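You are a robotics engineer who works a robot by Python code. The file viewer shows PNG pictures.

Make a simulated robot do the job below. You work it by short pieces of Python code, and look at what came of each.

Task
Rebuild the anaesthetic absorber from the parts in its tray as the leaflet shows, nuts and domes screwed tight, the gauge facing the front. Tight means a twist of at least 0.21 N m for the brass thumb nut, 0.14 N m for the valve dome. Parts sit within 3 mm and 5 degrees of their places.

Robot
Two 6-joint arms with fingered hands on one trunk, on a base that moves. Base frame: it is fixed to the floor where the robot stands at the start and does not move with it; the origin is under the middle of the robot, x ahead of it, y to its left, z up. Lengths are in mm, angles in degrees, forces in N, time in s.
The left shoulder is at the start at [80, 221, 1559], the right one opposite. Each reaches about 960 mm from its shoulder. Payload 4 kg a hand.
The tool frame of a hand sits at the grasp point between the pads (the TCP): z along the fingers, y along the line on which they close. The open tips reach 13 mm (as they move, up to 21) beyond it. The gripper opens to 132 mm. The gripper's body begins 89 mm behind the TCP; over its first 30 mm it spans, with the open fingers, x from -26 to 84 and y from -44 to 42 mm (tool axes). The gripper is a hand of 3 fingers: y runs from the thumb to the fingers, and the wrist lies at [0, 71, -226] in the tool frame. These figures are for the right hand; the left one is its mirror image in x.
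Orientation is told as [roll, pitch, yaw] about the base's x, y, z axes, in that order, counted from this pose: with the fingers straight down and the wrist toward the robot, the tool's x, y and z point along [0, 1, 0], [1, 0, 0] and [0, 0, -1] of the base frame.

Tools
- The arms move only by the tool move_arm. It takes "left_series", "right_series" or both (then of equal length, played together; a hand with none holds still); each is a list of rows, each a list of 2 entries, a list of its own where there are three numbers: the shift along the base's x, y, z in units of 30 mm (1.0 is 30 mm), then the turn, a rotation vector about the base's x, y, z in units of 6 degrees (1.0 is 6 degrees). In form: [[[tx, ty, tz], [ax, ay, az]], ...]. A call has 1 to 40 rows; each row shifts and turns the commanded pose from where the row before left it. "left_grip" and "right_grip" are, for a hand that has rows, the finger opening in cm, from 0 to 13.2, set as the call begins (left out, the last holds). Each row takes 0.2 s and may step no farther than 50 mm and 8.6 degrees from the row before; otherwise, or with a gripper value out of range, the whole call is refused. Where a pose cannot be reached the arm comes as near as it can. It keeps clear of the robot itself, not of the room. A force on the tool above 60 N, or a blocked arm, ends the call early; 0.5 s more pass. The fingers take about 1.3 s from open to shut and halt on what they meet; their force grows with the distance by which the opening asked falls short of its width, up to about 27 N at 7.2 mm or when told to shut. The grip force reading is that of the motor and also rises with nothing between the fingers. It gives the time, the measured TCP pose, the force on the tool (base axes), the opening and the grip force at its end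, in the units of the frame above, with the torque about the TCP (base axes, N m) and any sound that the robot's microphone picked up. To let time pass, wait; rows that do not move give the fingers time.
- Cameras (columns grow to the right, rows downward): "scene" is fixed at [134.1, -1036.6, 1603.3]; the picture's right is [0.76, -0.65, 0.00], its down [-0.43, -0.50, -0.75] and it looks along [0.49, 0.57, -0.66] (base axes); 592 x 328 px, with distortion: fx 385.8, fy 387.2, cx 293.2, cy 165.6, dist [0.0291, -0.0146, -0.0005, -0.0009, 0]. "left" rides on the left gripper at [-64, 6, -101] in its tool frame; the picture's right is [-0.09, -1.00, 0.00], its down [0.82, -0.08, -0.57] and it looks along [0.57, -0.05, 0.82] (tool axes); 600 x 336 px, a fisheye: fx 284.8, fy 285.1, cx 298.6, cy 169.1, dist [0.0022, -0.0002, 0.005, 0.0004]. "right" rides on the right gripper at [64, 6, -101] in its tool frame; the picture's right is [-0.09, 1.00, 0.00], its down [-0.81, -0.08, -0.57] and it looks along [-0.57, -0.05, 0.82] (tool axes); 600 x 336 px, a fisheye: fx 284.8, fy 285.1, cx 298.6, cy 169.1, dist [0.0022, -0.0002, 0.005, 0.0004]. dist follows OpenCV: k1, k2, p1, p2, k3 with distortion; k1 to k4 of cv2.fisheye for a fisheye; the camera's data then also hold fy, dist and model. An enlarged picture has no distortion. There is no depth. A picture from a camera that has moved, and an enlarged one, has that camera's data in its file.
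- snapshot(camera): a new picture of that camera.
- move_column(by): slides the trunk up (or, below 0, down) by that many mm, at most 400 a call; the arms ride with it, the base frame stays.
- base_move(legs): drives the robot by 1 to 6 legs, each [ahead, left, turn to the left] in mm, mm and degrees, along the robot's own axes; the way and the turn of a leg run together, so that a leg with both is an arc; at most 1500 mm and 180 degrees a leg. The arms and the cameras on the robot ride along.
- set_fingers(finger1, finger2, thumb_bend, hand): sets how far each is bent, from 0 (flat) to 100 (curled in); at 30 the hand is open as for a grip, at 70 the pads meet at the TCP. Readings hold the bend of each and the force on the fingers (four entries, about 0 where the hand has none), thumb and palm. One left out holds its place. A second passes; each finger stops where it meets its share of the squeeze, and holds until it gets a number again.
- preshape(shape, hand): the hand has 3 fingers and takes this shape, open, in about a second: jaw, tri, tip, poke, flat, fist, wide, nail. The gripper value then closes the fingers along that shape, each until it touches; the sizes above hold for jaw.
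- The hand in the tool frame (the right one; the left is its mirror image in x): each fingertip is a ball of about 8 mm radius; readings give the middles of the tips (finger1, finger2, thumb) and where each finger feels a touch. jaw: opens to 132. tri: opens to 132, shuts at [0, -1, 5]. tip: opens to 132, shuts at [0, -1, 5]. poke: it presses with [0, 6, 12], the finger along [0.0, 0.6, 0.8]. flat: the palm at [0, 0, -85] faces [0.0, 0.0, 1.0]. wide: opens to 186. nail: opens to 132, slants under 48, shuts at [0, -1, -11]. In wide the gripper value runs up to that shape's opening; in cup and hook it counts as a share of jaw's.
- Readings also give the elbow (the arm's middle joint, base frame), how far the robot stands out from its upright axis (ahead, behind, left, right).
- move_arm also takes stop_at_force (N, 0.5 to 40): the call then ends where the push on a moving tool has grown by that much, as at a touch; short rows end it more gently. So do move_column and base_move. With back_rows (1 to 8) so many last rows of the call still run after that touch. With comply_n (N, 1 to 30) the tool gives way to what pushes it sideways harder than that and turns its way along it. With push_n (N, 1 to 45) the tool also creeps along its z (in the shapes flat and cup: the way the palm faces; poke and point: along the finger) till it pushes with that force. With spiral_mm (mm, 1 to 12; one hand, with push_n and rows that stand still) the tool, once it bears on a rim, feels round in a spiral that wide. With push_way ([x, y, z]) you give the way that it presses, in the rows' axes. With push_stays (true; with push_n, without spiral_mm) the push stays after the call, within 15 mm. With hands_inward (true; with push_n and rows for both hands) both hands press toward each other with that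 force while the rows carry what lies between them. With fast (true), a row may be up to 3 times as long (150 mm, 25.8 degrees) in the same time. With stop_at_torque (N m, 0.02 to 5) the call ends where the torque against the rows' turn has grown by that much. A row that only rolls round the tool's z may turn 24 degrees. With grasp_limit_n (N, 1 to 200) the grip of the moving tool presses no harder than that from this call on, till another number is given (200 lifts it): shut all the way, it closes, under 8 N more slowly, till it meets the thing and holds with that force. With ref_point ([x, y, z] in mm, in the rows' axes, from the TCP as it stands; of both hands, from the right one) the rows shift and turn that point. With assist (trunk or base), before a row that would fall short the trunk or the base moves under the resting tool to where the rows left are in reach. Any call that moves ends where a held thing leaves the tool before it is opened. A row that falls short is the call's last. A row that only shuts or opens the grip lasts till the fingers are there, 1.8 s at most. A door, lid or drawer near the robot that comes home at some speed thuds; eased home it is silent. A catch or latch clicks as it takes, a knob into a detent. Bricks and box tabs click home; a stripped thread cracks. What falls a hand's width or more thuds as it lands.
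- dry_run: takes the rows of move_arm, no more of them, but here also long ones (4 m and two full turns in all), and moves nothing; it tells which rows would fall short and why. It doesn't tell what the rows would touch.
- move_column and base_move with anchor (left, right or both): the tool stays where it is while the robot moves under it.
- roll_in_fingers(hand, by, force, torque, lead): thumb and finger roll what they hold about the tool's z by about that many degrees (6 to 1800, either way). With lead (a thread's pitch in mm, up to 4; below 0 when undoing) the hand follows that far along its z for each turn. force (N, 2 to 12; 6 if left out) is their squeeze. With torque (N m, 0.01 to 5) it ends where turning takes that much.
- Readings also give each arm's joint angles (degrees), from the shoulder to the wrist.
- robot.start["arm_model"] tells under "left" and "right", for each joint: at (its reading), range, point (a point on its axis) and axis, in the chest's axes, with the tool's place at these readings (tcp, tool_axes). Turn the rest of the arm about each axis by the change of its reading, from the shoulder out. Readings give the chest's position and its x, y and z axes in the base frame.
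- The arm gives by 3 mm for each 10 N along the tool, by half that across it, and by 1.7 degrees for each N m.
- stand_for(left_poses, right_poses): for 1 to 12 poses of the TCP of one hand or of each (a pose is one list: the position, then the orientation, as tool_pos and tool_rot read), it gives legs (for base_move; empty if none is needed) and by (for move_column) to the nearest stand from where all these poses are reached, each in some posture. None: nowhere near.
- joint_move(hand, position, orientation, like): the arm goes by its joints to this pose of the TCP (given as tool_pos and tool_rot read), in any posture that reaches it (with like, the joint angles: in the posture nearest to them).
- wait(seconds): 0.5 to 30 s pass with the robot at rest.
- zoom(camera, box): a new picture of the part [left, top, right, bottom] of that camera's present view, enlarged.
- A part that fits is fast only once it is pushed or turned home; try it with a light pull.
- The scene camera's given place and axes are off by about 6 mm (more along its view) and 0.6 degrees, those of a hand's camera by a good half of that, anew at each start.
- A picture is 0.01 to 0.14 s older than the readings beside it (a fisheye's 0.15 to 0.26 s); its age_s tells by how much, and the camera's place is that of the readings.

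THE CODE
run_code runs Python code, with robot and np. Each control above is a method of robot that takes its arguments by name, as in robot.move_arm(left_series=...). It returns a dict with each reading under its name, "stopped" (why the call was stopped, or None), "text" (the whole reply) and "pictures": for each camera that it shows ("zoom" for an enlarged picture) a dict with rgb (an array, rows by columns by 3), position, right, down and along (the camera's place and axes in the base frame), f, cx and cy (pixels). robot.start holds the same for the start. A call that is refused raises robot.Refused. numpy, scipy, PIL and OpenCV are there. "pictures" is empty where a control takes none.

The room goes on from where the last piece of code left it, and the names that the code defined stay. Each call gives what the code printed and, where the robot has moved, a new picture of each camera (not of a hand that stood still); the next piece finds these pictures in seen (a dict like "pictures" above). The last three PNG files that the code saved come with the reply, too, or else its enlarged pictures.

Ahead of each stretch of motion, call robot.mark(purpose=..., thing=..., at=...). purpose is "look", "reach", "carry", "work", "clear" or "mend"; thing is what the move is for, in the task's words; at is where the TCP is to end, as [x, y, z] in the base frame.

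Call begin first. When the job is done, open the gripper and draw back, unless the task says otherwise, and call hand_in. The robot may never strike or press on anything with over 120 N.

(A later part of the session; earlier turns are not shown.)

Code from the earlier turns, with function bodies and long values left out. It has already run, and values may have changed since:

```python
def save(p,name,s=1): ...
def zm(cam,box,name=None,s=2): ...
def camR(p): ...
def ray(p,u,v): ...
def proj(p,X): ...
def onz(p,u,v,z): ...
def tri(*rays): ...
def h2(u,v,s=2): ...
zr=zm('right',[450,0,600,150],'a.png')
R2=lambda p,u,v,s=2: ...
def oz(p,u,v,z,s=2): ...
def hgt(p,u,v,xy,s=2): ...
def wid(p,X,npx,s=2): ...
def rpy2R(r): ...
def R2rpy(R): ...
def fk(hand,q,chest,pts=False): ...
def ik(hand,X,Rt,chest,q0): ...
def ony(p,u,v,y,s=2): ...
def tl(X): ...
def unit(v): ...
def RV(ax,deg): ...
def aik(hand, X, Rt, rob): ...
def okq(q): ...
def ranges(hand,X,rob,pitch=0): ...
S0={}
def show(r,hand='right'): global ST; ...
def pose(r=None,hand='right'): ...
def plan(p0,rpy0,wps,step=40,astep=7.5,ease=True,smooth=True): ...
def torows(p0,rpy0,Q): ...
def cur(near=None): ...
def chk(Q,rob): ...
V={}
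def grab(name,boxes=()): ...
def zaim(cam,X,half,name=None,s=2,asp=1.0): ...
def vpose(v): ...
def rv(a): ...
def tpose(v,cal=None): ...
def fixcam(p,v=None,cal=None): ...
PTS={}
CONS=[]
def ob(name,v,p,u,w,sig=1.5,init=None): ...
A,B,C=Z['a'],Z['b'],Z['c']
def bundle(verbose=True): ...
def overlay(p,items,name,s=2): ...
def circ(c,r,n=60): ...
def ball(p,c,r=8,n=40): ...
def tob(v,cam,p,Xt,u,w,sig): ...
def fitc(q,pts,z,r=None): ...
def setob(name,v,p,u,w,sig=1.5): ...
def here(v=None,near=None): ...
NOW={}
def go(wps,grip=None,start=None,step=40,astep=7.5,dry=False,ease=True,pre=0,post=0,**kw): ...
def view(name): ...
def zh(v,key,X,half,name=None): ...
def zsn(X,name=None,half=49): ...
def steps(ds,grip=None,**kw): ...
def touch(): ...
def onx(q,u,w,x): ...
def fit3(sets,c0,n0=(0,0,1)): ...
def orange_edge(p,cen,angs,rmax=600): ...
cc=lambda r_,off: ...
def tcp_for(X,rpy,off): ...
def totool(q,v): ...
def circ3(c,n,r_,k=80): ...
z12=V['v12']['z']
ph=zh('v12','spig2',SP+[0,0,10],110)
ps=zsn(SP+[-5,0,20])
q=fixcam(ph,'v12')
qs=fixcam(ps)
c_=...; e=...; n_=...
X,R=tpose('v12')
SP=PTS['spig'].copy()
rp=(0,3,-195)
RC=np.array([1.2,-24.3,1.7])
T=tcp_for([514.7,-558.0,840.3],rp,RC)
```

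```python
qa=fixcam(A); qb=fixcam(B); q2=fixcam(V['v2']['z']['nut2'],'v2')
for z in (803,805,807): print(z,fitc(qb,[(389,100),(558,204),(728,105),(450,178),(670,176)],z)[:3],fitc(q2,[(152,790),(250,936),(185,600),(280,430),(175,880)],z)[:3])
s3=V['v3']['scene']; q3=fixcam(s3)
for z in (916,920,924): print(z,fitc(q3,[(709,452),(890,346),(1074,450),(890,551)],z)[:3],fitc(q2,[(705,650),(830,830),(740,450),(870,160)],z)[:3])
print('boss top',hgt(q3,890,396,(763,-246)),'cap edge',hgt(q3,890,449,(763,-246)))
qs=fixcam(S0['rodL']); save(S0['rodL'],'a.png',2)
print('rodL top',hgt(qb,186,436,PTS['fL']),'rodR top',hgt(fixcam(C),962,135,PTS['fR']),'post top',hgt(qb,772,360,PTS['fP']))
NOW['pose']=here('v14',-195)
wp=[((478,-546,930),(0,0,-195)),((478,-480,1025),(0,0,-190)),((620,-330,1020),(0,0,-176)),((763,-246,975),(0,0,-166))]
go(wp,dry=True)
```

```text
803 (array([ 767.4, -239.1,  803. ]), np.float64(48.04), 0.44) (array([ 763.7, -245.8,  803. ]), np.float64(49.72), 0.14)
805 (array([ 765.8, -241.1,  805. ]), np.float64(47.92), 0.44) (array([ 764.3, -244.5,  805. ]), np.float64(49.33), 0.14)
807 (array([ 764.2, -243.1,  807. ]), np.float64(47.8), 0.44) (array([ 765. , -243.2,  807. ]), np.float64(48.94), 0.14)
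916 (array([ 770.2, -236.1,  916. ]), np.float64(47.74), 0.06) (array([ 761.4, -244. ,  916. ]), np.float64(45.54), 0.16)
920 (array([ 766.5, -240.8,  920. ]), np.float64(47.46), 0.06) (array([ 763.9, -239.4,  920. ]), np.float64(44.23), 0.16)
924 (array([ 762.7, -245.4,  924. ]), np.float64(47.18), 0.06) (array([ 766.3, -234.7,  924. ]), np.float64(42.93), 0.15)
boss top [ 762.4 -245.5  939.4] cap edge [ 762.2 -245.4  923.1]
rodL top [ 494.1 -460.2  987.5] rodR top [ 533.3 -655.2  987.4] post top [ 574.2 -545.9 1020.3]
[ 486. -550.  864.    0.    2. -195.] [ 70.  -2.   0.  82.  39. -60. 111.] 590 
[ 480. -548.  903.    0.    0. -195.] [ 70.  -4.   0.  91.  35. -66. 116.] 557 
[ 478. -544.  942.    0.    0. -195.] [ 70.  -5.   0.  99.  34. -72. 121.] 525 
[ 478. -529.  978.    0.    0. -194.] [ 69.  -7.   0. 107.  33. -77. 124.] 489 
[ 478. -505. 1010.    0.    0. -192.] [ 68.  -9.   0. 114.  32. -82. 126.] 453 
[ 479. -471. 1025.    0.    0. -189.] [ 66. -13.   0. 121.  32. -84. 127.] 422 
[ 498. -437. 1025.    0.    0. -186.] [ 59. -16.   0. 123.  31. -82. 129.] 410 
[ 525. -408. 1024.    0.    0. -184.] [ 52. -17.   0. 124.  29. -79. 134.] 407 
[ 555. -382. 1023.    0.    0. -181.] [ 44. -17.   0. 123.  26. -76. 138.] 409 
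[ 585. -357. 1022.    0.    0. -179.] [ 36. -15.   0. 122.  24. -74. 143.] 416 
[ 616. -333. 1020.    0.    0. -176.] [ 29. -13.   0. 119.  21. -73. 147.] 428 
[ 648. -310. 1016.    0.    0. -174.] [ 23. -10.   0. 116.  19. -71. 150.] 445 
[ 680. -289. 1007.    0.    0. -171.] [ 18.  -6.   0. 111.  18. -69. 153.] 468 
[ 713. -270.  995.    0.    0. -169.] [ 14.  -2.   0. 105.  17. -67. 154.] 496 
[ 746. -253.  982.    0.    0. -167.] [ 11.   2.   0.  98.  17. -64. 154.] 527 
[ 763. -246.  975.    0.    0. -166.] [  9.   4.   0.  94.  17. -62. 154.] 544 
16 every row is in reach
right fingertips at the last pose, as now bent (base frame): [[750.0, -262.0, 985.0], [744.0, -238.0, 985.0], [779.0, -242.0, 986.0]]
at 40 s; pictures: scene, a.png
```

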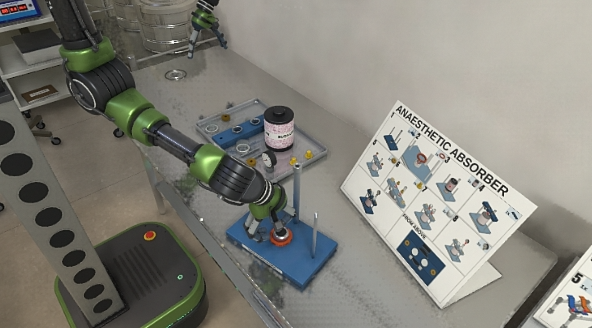

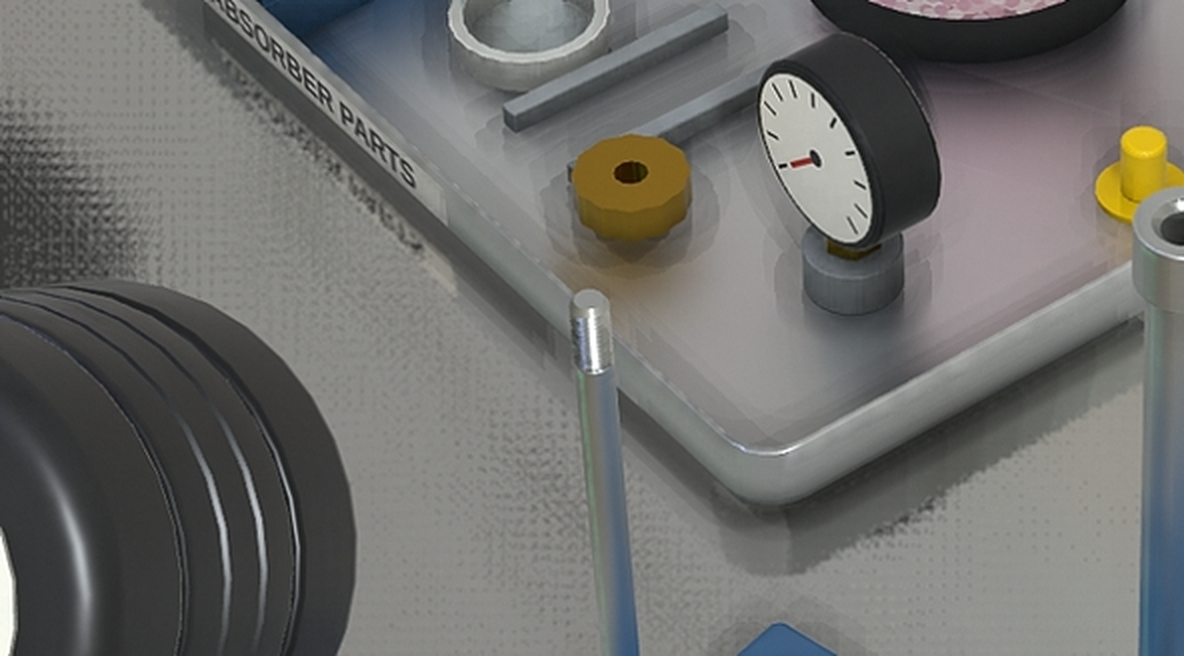

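```python
CAN=np.array([764.5,-243,922.])
robot.mark(purpose='reach',thing='soda lime canister',at=[764.5,-243,903])
wp=[((480,-546,930),(0,0,-195)),((485,-480,1020),(0,0,-190)),((620,-330,1015),(0,0,-177)),((764.5,-243,966),(0,0,-168))]
r=go(wp)
r=show(robot.preshape(shape='jaw',hand='right'))
view('v15'); p=zh('v15','can',CAN,130,'a.png'); V['v15']['scene']=zsn(CAN+[0,0,15],'b.png')
```

```text
t 43.7 stopped: None
  tool_pos [764.8, -243.1, 966.4] | tool_rot [0.1, 0.3, -168.1] | wrist_force [0.5, -0.7, -0.1] | wrist_torque [0.0, -0.03, -0.01] | grip_width 15.4 | grasp_force 0.0 | finger forces [0.1, 0.0, 0.1, 0.0, 0.0, 0.0] | fingertips [[11.9, 16.2, -11.1], [-11.3, 16.2, -12.0], [-0.9, -17.2, -12.5]] | joint angles [8.9, 3.9, 0.0, 93.3, 15.3, -59.6, 156.1]
  >> right joints allow a turn about the tool's z of: [10.0, -100.0]
  cmd [ 764.5 -243.   966.     0.     0.  -168. ]
t 44.6 stopped: None
  tool_pos [764.9, -243.2, 966.1] | tool_rot [0.1, 0.2, -168.2] | wrist_force [0.3, 0.0, -0.3] | wrist_torque [0.0, 0.01, -0.01] | grip_width 128.0 | grasp_force 0.0 | finger forces [0.0, 0.0, 0.0, 0.0, 0.0, 0.0] | fingertips [[12.0, 68.7, 6.2], [-11.6, 69.0, 6.2], [0.3, -72.2, 5.4]] | joint angles [8.9, 3.9, 0.0, 93.3, 15.4, -59.6, 156.1]
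v15 pose [ 764.7 -244.   965.9] [   0.     0.2 -168.2]
at 45 s; pictures: scene, right, a.png, b.png
```

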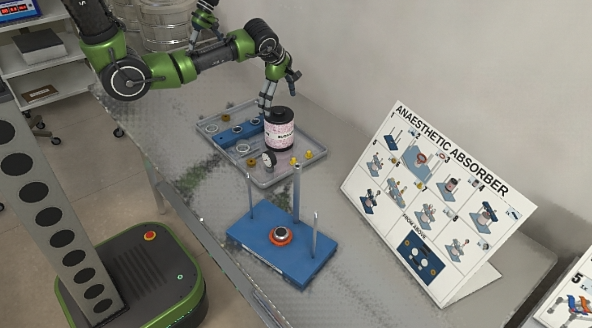

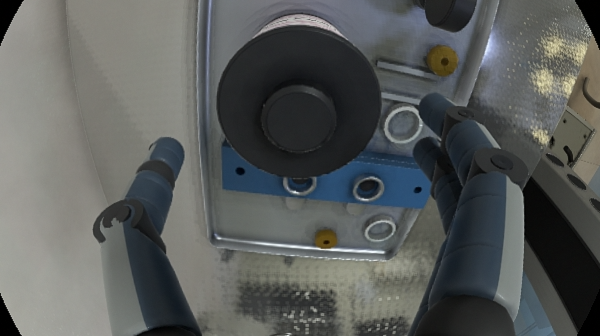

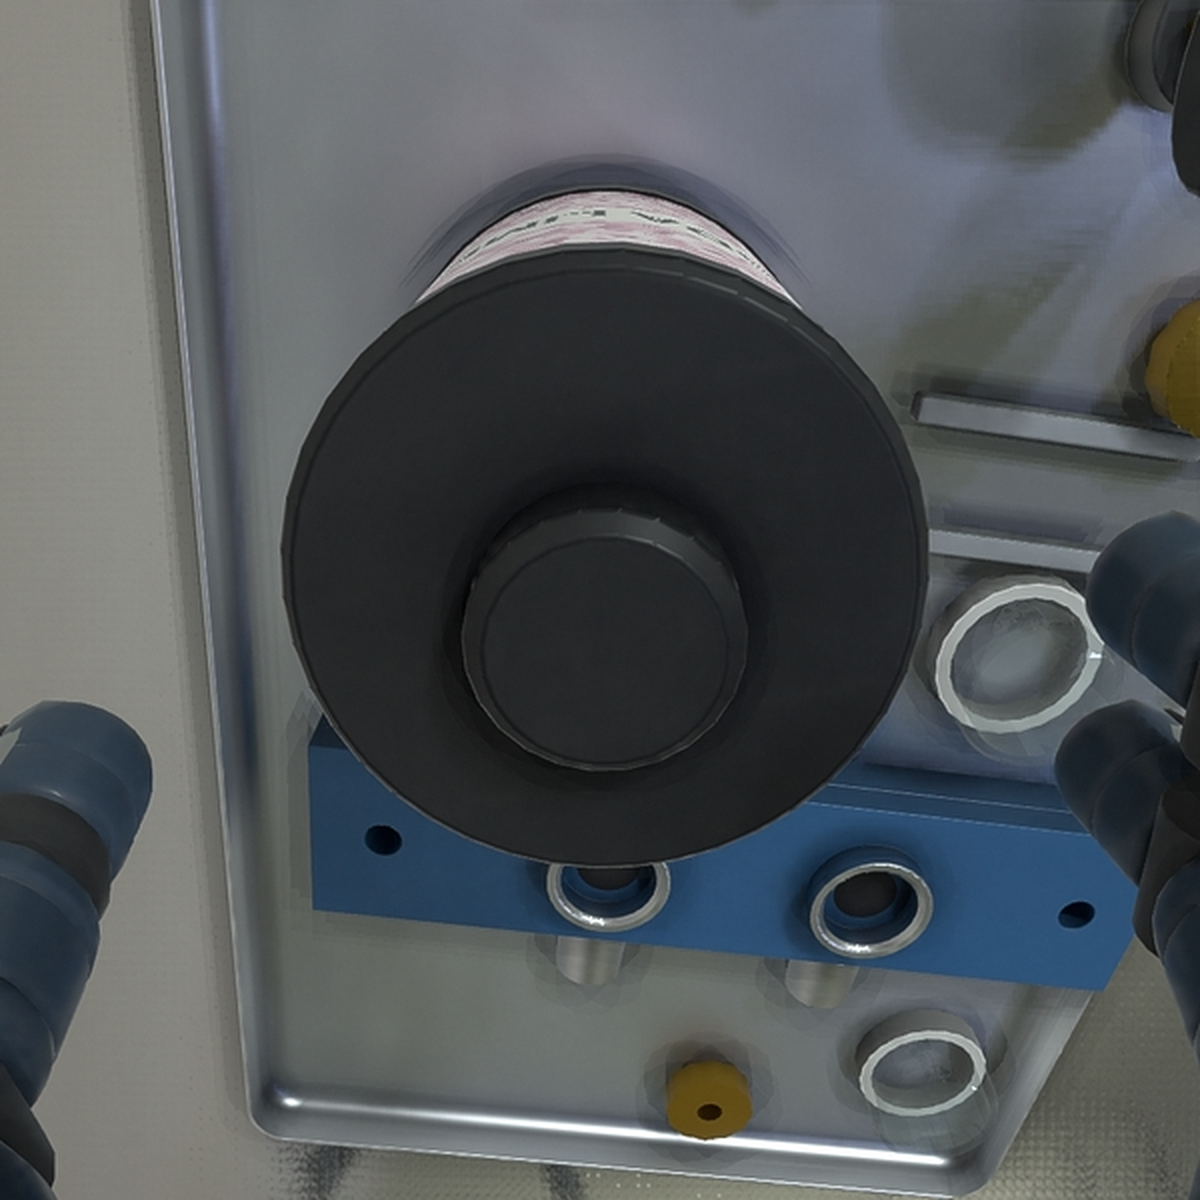

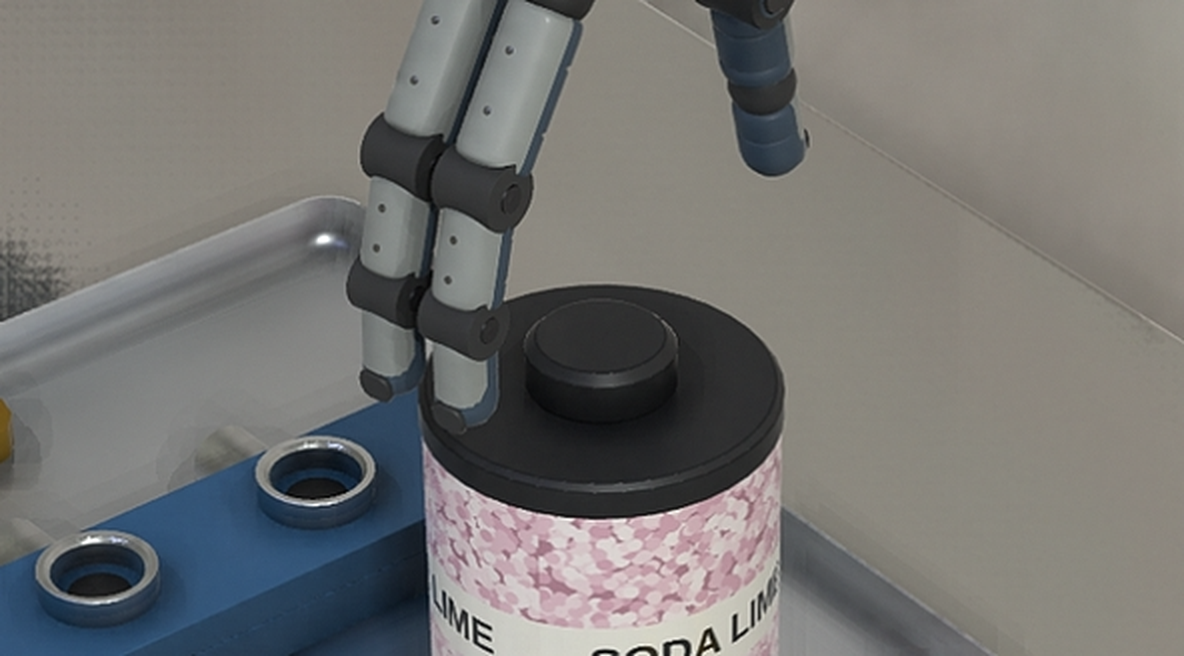

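```python
z15=V['v15']['z']; p=z15['can']
ob('holeN','v15',p,1077,915,2); ob('nut1','v15',p,709,1112,2); ob('c1','v15',p,1103,992,3)
ob('holeF','v15',p,383,840,2,init=(814,-131,831)); ob('holeF','v2',V['v2']['z']['hole'],366,150,2)
ob('c3','v15',p,313,910,3,init=(834,-103,831)); ob('c3','v2',V['v2']['z']['hole'],24,252,3)
CONS.append(lambda P:np.array([P['holeF'][2]-P['holeN'][2],P['c3'][2]-P['c1'][2]])/0.3)
bundle()
q=fixcam(p,'v15'); qs=fixcam(V['v15']['scene'])
c_,n_,e=fit3([(q,[(482,650),(608,539),(734,655),(608,764)],17,0),(qs,[(531,336),(602,299),(671,336),(602,374)],17,0)],CAN+[0,0,15]); print('boss top',c_,n_,e)
for z in (919,921,923): print(z,fitc(q,[(281,555),(610,866),(929,570),(380,784),(850,765)],z)[:3],fitc(qs,[(421,388),(602,285),(784,388),(602,493)],z)[:3])
pa=zh('v15','nut2',PTS['nut2']+[20,20,0],55,'a.png'); pb=zh('v15','gauge',(670,-320,840),40,'b.png'); pc=zh('v15','disc',(760,-330,810),50,'c.png')
```

```text
cost 37.4 hand [-1.86, -0.83, -3.25, 0.13, -0.24, 0.04] scene [-3.55, -1.26, 2.55, 0.31, 0.5, -0.11]
  v0 [0.37, -0.2, 0.5, 0.03, -0.01, -0.08]
  v1 [0.12, 0.24, 0.37, 0.04, 0.01, 0.16]
  v12 [-0.39, -0.11, -0.9, 0.01, 0.02, -0.03]
  v15 [0.21, 0.54, 0.14, 0.03, -0.01, -0.02]
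  v2 [0.68, -0.75, -1.62, -0.1, -0.04, -0.03]
  v3 [-0.96, 0.28, 1.1, -0.0, 0.02, 0.0]
  nut1 [702.5 -17.1 820.4]; holeN [ 614.3 -126.2  831.1]; c1 [595.2 -98.  831. ]; c2 [ 593.6 -153.5  830.5]; nut2 [ 628.9 -271.7  820.4]; ring [818.9 -24.8 811.5]; dome1 [630.9 -39.2 815.3]; seatF [ 750.6 -129.1  839.4]; spig [ 513.5 -557.8  841.1]; lab [ 427.5 -508.9  818.4]; cFR [ 466.7 -692.7  820.4]; cBR [ 609.7 -663.8  820.5]; cFL [ 417.6 -451.3  820.4]; cBL [ 561.2 -422.6  820.5]; fR [ 533.5 -655.6  822.5]; fL [ 493.8 -460.1  822.4]; fP [ 574.  -545.9  822.5]; holeF [ 813.8 -130.3  831.1]; c3 [ 834.3 -102.8  831. ]
  big: [('ring', 'v2', array([7.7, 0.4])), ('nut1', 'v3', array([ 8.1, -1.1])), ('ring', 'v3', array([-8.9,  0.4])), ('fR', 'v12', array([ 5.6, -1.3])), ('fR', 'v0', array([-6. ,  0.9])), ('tip', 'tool', 'right', array([-4.3, -1.4])), ('tip', 'tool', 'right', array([-9.6, 13.1])), ('tip', 'v3', 'scene', array([-0.1, -4.7])), ('tip', 'v3', 'scene', array([-1.4, -4.8])), ('tip', 'tool', 'right', array([-5.2,  6.1]))]
boss top [ 764.7 -242.2  936.6] [-0. -0.  1.] [ 0.2 -0.6  0.4  0.1  0.7 -0.1  1.4  0.2]
919 (array([ 764.9, -241.2,  919. ]), np.float64(48.53), 0.46) (array([ 767.1, -240. ,  919. ]), np.float64(47.76), 0.42)
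921 (array([ 765., -242.,  921.]), np.float64(47.88), 0.45) (array([ 765.3, -242.3,  921. ]), np.float64(47.62), 0.42)
923 (array([ 765.1, -242.9,  923. ]), np.float64(47.24), 0.45) (array([ 763.4, -244.6,  923. ]), np.float64(47.48), 0.41)
at 45 s; pictures: a.png, b.png, c.png
```

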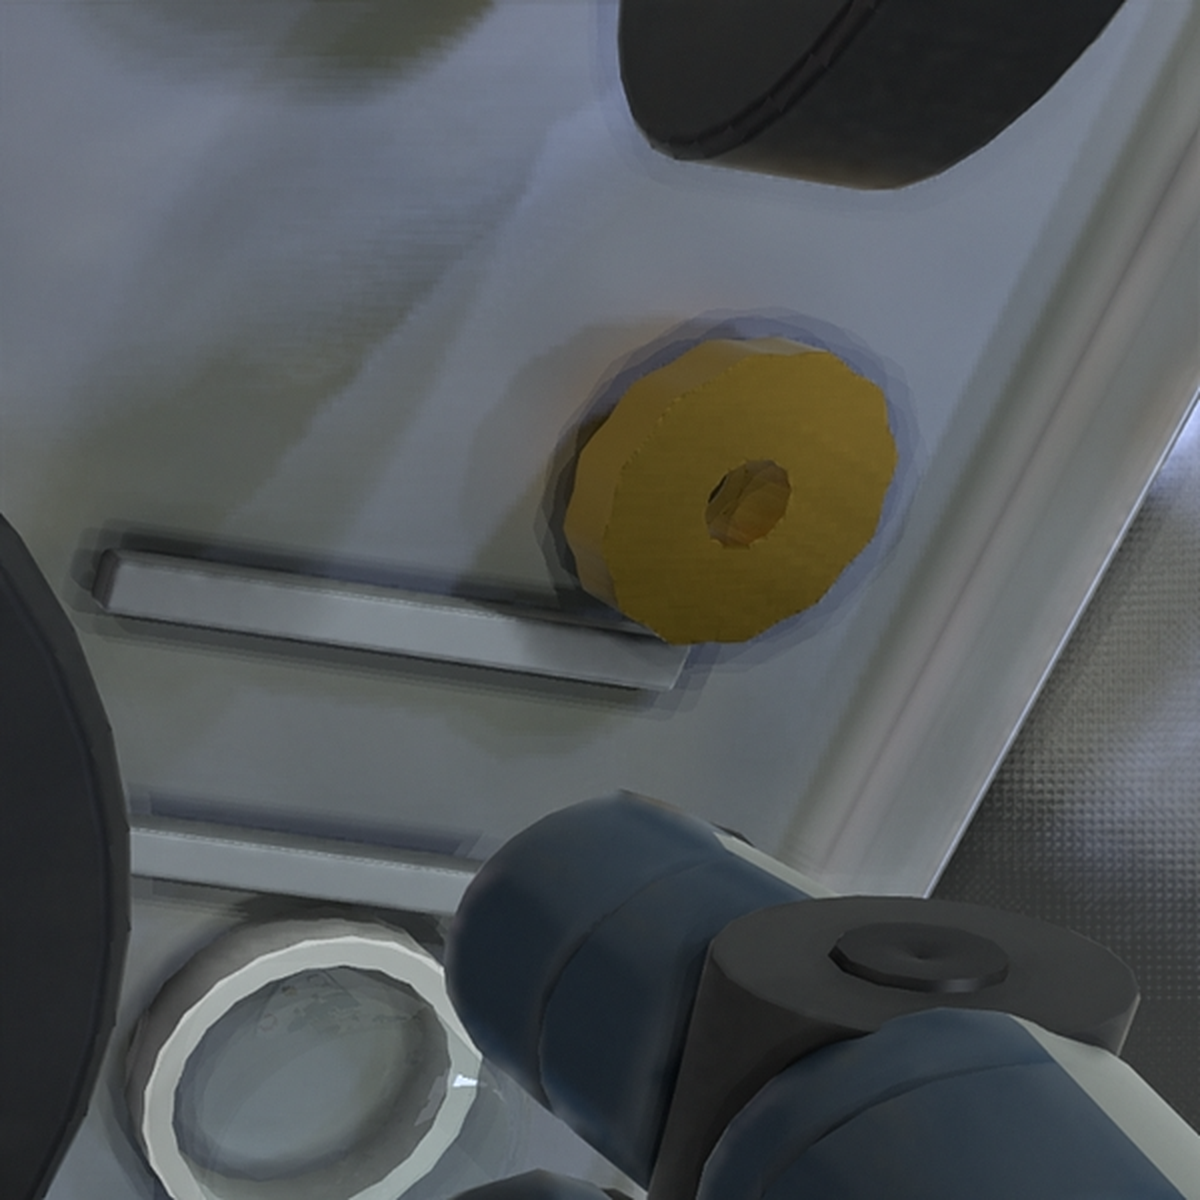

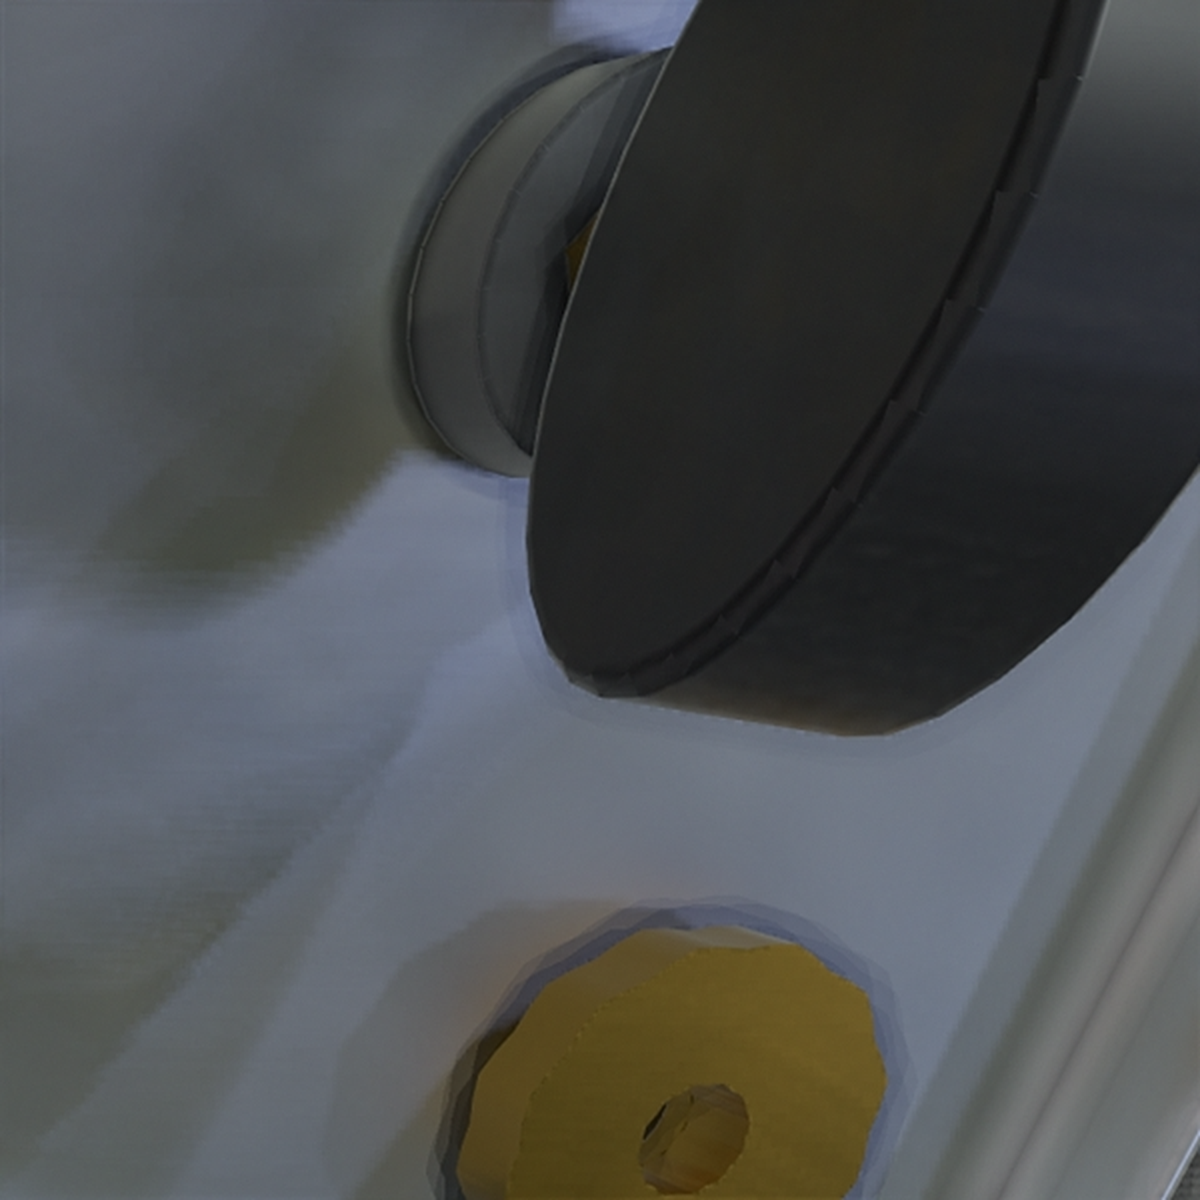

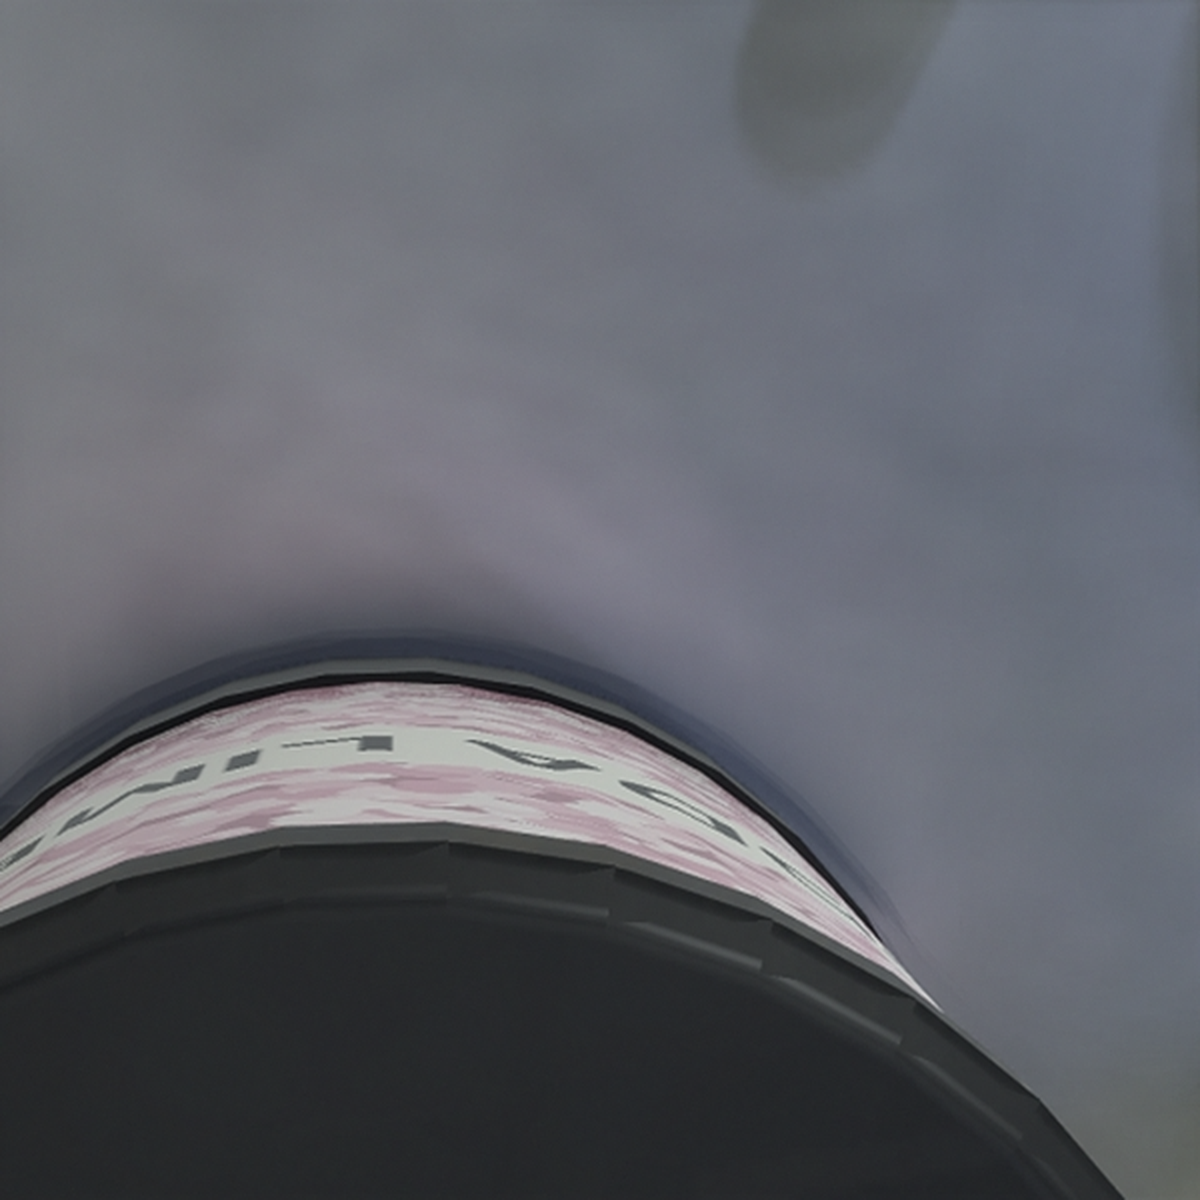

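```python
ob('nut2','v15',z15['nut2'],749,503,3)
NOW['pose']=here('v15',-168)
r=go([((765,-242.2,905),(0,0,-168))],grip=11.4,step=20,grasp_limit_n=200)
r=steps([0],grip=7.0); touch()
view('v16'); p=zh('v16','can',CAN,150,'a.png'); s_=zsn(CAN+[0,0,-15],'b.png')
```

```text
t 46.1 stopped: None
  tool_pos [764.9, -243.6, 904.0] | tool_rot [0.0, 0.2, -167.7] | wrist_force [0.5, 1.0, -0.2] | wrist_torque [0.0, -0.01, 0.0] | grip_width 113.2 | grasp_force 0.2 | finger forces [0.0, 0.0, 0.0, 0.0, 0.0, 0.1] | fingertips [[11.6, 65.1, 4.7], [-11.9, 65.1, 4.6], [-0.3, -66.4, 3.6]] | joint angles [8.8, 4.7, 0.0, 82.1, 17.7, -49.9, 152.1]
  >> right joints allow a turn about the tool's z of: [10.0, -330.0]
  cmd [ 765.  -242.2  905.     0.     0.  -168. ]
t 47.3 stopped: None
  tool_pos [765.3, -243.2, 904.0] | tool_rot [-0.2, -0.1, -167.6] | wrist_force [2.3, 0.7, 0.7] | wrist_torque [-0.01, 0.1, -0.02] | grip_width 86.5 | grasp_force 27.0 | finger forces [12.0, 12.3, 0.1, 0.1, 26.4, 0.0] | fingertips [[11.8, 50.8, 6.5], [-12.8, 50.6, 4.5], [0.5, -51.7, 3.4]] | joint angles [8.7, 4.8, 0.0, 82.1, 17.6, -50.0, 152.2]
  >> right joints allow a turn about the tool's z of: [10.0, -330.0]
  touch [[11.5, 46.4, 5.5], [-10.4, 46.7, 4.6], [1.6, -46.2, 4.3]] mean force [1.16, 0.43, -0.14]
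v16 pose [ 765.1 -243.   904.8] [  -0.1   -0.  -167.6]
at 47 s; pictures: scene, right, a.png, b.png
```

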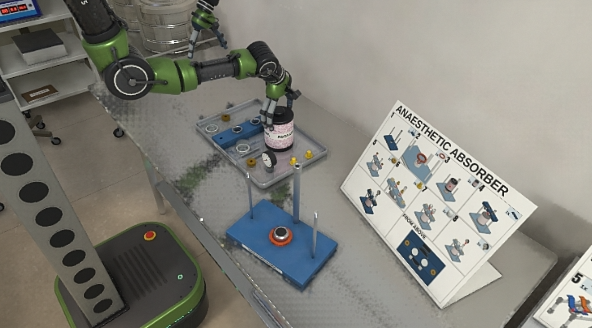

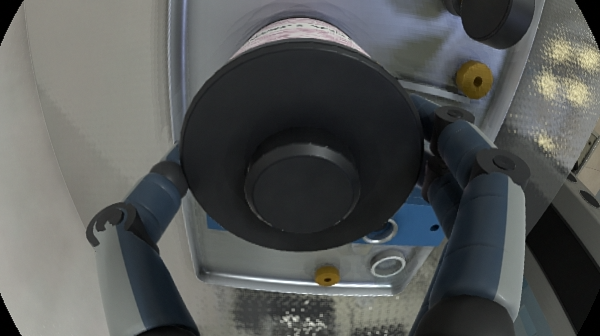

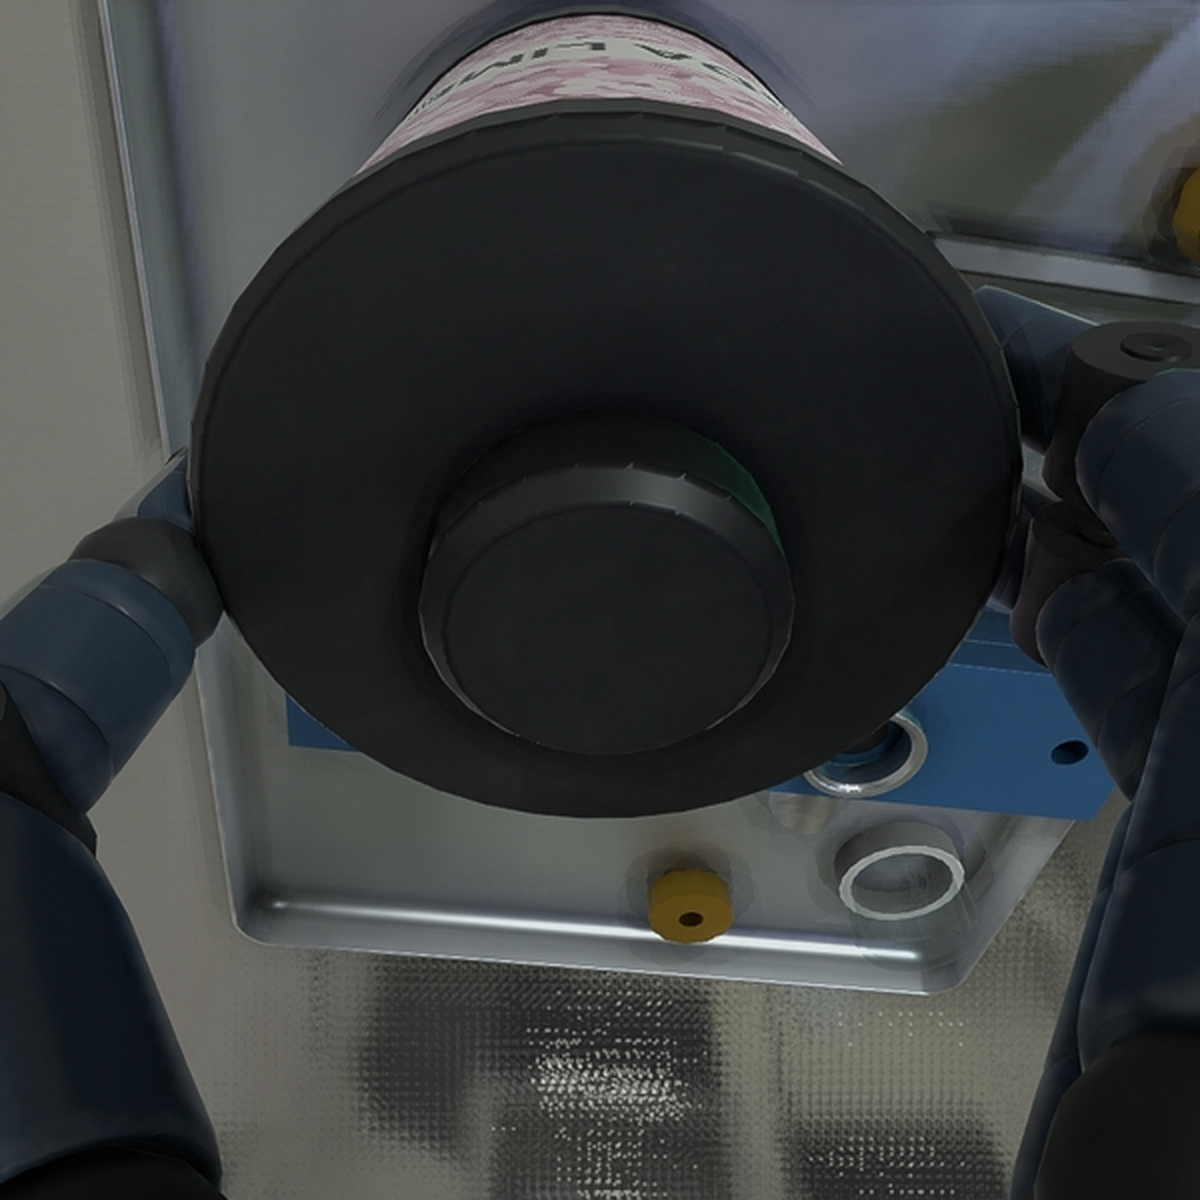

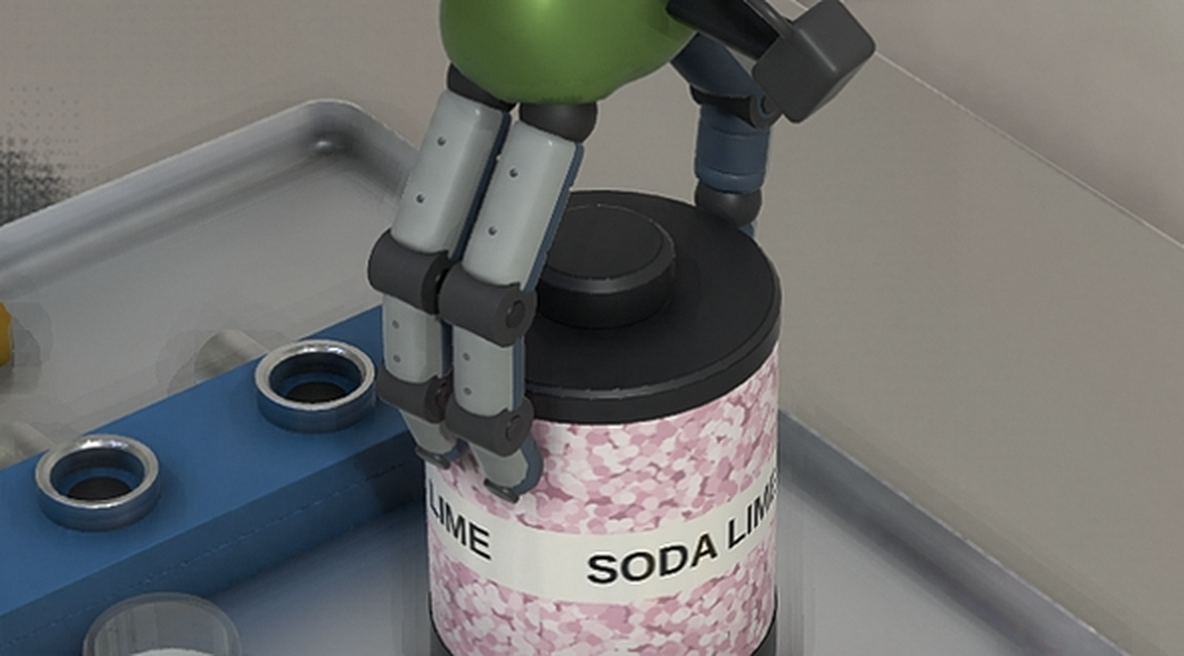

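```python
SP=PTS['spig'].copy(); print(SP)
wp=[((762,-241,950),(0,0,-168)),((640,-228,975),(0,0,-172)),((470,-320,975),(0,0,-190)),((396,-455,972),(0,0,-203)),((430,-548,962),(0,0,-210)),((SP[0],SP[1],954),(0,0,-210))]
go(wp,dry=True,step=32)
```

```text
[ 513.5 -557.8  841.1]
[ 765. -242.  921.    0.    0. -168.] [  9.   5.   0.  85.  16. -53. 154.] 581 
[ 761. -241.  951.    0.    0. -168.] [  8.   4.   0.  91.  15. -58. 156.] 557 
[ 734. -237.  964.    0.    0. -169.] [  8.  -1.   0.  98.  14. -60. 157.] 528 
[ 704. -233.  970.    0.    0. -170.] [  8.  -5.   0. 104.  14. -61. 159.] 502 
[ 673. -230.  973.    0.    0. -171.] [  8. -10.   0. 109.  13. -61. 160.] 479 
[ 642. -228.  975.    0.    0. -172.] [  9. -15.   0. 114.  12. -61. 161.] 457 
[ 611. -232.  975.    0.    0. -174.] [ 10. -20.   0. 117.  12. -60. 162.] 439 
[ 582. -241.  975.    0.    0. -176.] [ 13. -24.   0. 120.  12. -58. 161.] 423 
[ 554. -255.  975.    0.    0. -179.] [ 17. -28.   0. 123.  14. -57. 158.] 411 
[ 528. -272.  975.    0.    0. -182.] [ 24. -31.   0. 125.  16. -57. 154.] 401 
[ 503. -290.  975.    0.    0. -185.] [ 32. -34.   0. 126.  20. -57. 148.] 394 
[ 479. -311.  975.    0.    0. -189.] [ 41. -35.   0. 127.  24. -59. 141.] 391 
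[ 458. -333.  975.    0.    0. -192.] [ 51. -35.   0. 127.  28. -62. 134.] 390 
[ 438. -357.  975.    0.    0. -194.] [ 61. -34.   0. 126.  31. -66. 127.] 394 
[ 421. -383.  974.    0.    0. -197.] [ 69. -32.   0. 125.  33. -70. 122.] 400 
[ 406. -411.  973.    0.    0. -199.] [ 75. -29.   0. 123.  34. -73. 120.] 410 
[ 397. -440.  973.    0.    0. -202.] [ 79. -25.   0. 120.  34. -75. 120.] 423 
[ 397. -471.  971.    0.    0. -204.] [ 80. -20.   0. 117.  33. -75. 122.] 439 
[ 404. -501.  969.    0.    0. -207.] [ 79. -16.   0. 113.  32. -73. 125.] 458 
[ 415. -530.  965.    0.    0. -209.] [ 78. -11.   0. 109.  31. -72. 128.] 478 
[ 437. -550.  961.    0.    0. -210.] [ 75.  -8.   0. 105.  29. -69. 131.] 497 
[ 467. -555.  958.    0.    0. -210.] [ 70.  -6.   0. 102.  27. -67. 136.] 509 
[ 498. -558.  955.    0.    0. -210.] [ 66.  -4.   0. 100.  25. -64. 140.] 520 
[ 514. -558.  954.    0.    0. -210.] [ 64.  -3.   0.  99.  23. -63. 142.] 526 
24 right hand would fall short: row 10, 11, 12, 13, 14, 15, 16, 17, 18, 19, 20 (row 10: the arm would meet the robot's body; short by 32.0 mm and 3.0 degrees; another posture of the arm reaches the last pose; with assist the robot looks for a place from which the rows are in reach)
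right fingertips at the last pose, as now bent (base frame): [[462.0, -543.0, 947.0], [474.0, -522.0, 948.0], [558.0, -584.0, 949.0]]
at 47 s; pictures: scene
```

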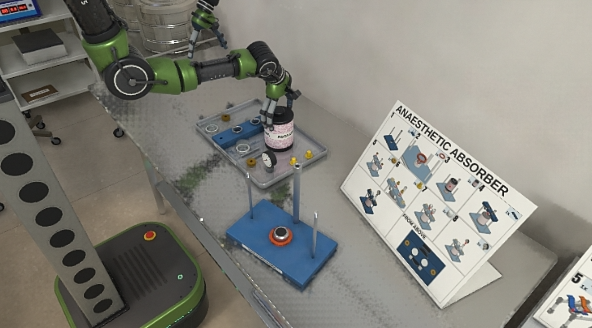

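```python
wp=[((762,-244,965),(0,0,-168)),((670,-335,1085),(0,0,-180)),((535,-450,1125),(0,0,-200)),((495,-545,1100),(0,0,-210)),((495,-561,1000),(0,0,-210)),((SP[0]-2,SP[1]-0.4,954),(0,0,-210))]
go(wp,dry=True,step=32)
```

```text
[ 765. -242.  921.    0.    0. -168.] [  9.   5.   0.  85.  16. -53. 154.] 581 
[ 763. -243.  952.    0.    0. -168.] [  9.   4.   0.  91.  16. -58. 155.] 559 
[ 759. -247.  982.    0.    0. -168.] [  9.   4.   0.  96.  15. -63. 157.] 535 
[ 747. -258. 1009.    0.    0. -170.] [ 11.   2.   0. 102.  15. -67. 158.] 511 
[ 732. -274. 1031.    0.    0. -172.] [ 13.   1.   0. 107.  15. -71. 158.] 487 
[ 715. -291. 1050.    0.    0. -174.] [ 16.  -0.   0. 112.  15. -75. 159.] 465 
[ 696. -310. 1067.    0.    0. -176.] [ 19.  -1.   0. 116.  15. -78. 159.] 444 
[ 676. -329. 1081.    0.    0. -179.] [ 23.  -2.   0. 120.  15. -81. 159.] 425 
[ 654. -348. 1093.    0.    0. -182.] [ 27.  -4.   0. 123.  16. -83. 158.] 408 
[ 631. -366. 1102.    0.    0. -185.] [ 31.  -5.   0. 127.  16. -85. 158.] 391 
[ 606. -384. 1111.    0.    0. -189.] [ 36.  -6.   0. 129.  17. -87. 158.] 376 
[ 582. -402. 1117.    0.    0. -192.] [ 41.  -7.   0. 132.  18. -88. 157.] 364 
[ 559. -422. 1122.    0.    0. -196.] [ 46.  -8.   0. 133.  19. -90. 156.] 357 
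[ 538. -445. 1125.    0.    0. -199.] [ 51.  -7.   0. 133.  20. -90. 155.] 357 
[ 523. -472. 1123.    0.    0. -203.] [ 56.  -6.   0. 131.  21. -91. 153.] 366 
[ 510. -500. 1118.    0.    0. -206.] [ 60.  -4.   0. 128.  21. -90. 152.] 381 
[ 499. -529. 1110.    0.    0. -209.] [ 64.  -2.   0. 125.  21. -89. 151.] 401 
[ 495. -549. 1090.    0.    0. -210.] [ 66.  -1.   0. 120.  22. -85. 149.] 425 
[ 495. -556. 1059.    0.    0. -210.] [ 66.  -2.   0. 115.  22. -80. 147.] 448 
[ 495. -560. 1028.    0.    0. -210.] [ 66.  -2.   0. 111.  23. -76. 145.] 470 
[ 495. -561.  997.    0.    0. -210.] [ 66.  -3.   0. 106.  24. -71. 142.] 492 
[ 505. -560.  968.    0.    0. -210.] [ 65.  -3.   0. 101.  24. -66. 142.] 514 
[ 512. -558.  954.    0.    0. -210.] [ 64.  -3.   0.  99.  24. -63. 142.] 525 
23 every row is in reach
right fingertips at the last pose, as now bent (base frame): [[460.0, -543.0, 947.0], [472.0, -522.0, 948.0], [555.0, -584.0, 949.0]]
at 47 s; pictures: scene
```

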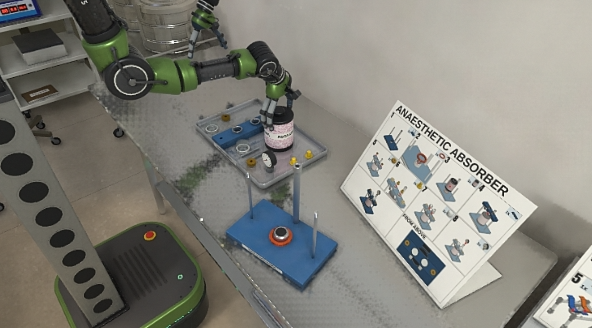

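```python
robot.mark(purpose='carry',thing='soda lime canister',at=[SP[0],SP[1],928])
r=go(wp,step=30,post=2); touch()
view('v17'); p=zh('v17','can',pose()[0]+[0,0,0],170,'a.png'); V['v17']['scene']=zsn(SP+[0,0,20],'b.png'); V['v17']['scene2']=zsn(SP+[0,0,120],'c.png')
```

```text
t 52.8 stopped: None
  tool_pos [511.2, -557.8, 952.3] | tool_rot [-0.1, -0.1, 150.3] | wrist_force [0.3, 0.1, -6.1] | wrist_torque [0.0, -0.03, 0.03] | grip_width 85.8 | grasp_force 26.7 | finger forces [13.6, 13.6, 0.1, 0.0, 26.6, 0.0] | fingertips [[11.8, 50.8, 6.5], [-12.4, 50.6, 5.6], [0.0, -50.1, 3.6]] | joint angles [64.3, -3.1, 0.0, 98.9, 24.1, -63.3, 140.8]
  >> right joints allow a turn about the tool's z of: [20.0, -90.0]
  cmd [ 511.5 -558.2  954.     0.     0.  -210. ]
  touch [[10.7, 46.5, 5.8], [-10.3, 46.2, 5.0], [0.4, -46.4, 4.2]] mean force [0.24, -0.13, -7.72]
v17 pose [ 510.5 -558.8  952.7] [ -0.   -0.1 150.4]
at 53 s; pictures: scene, right, a.png, b.png, c.png
```

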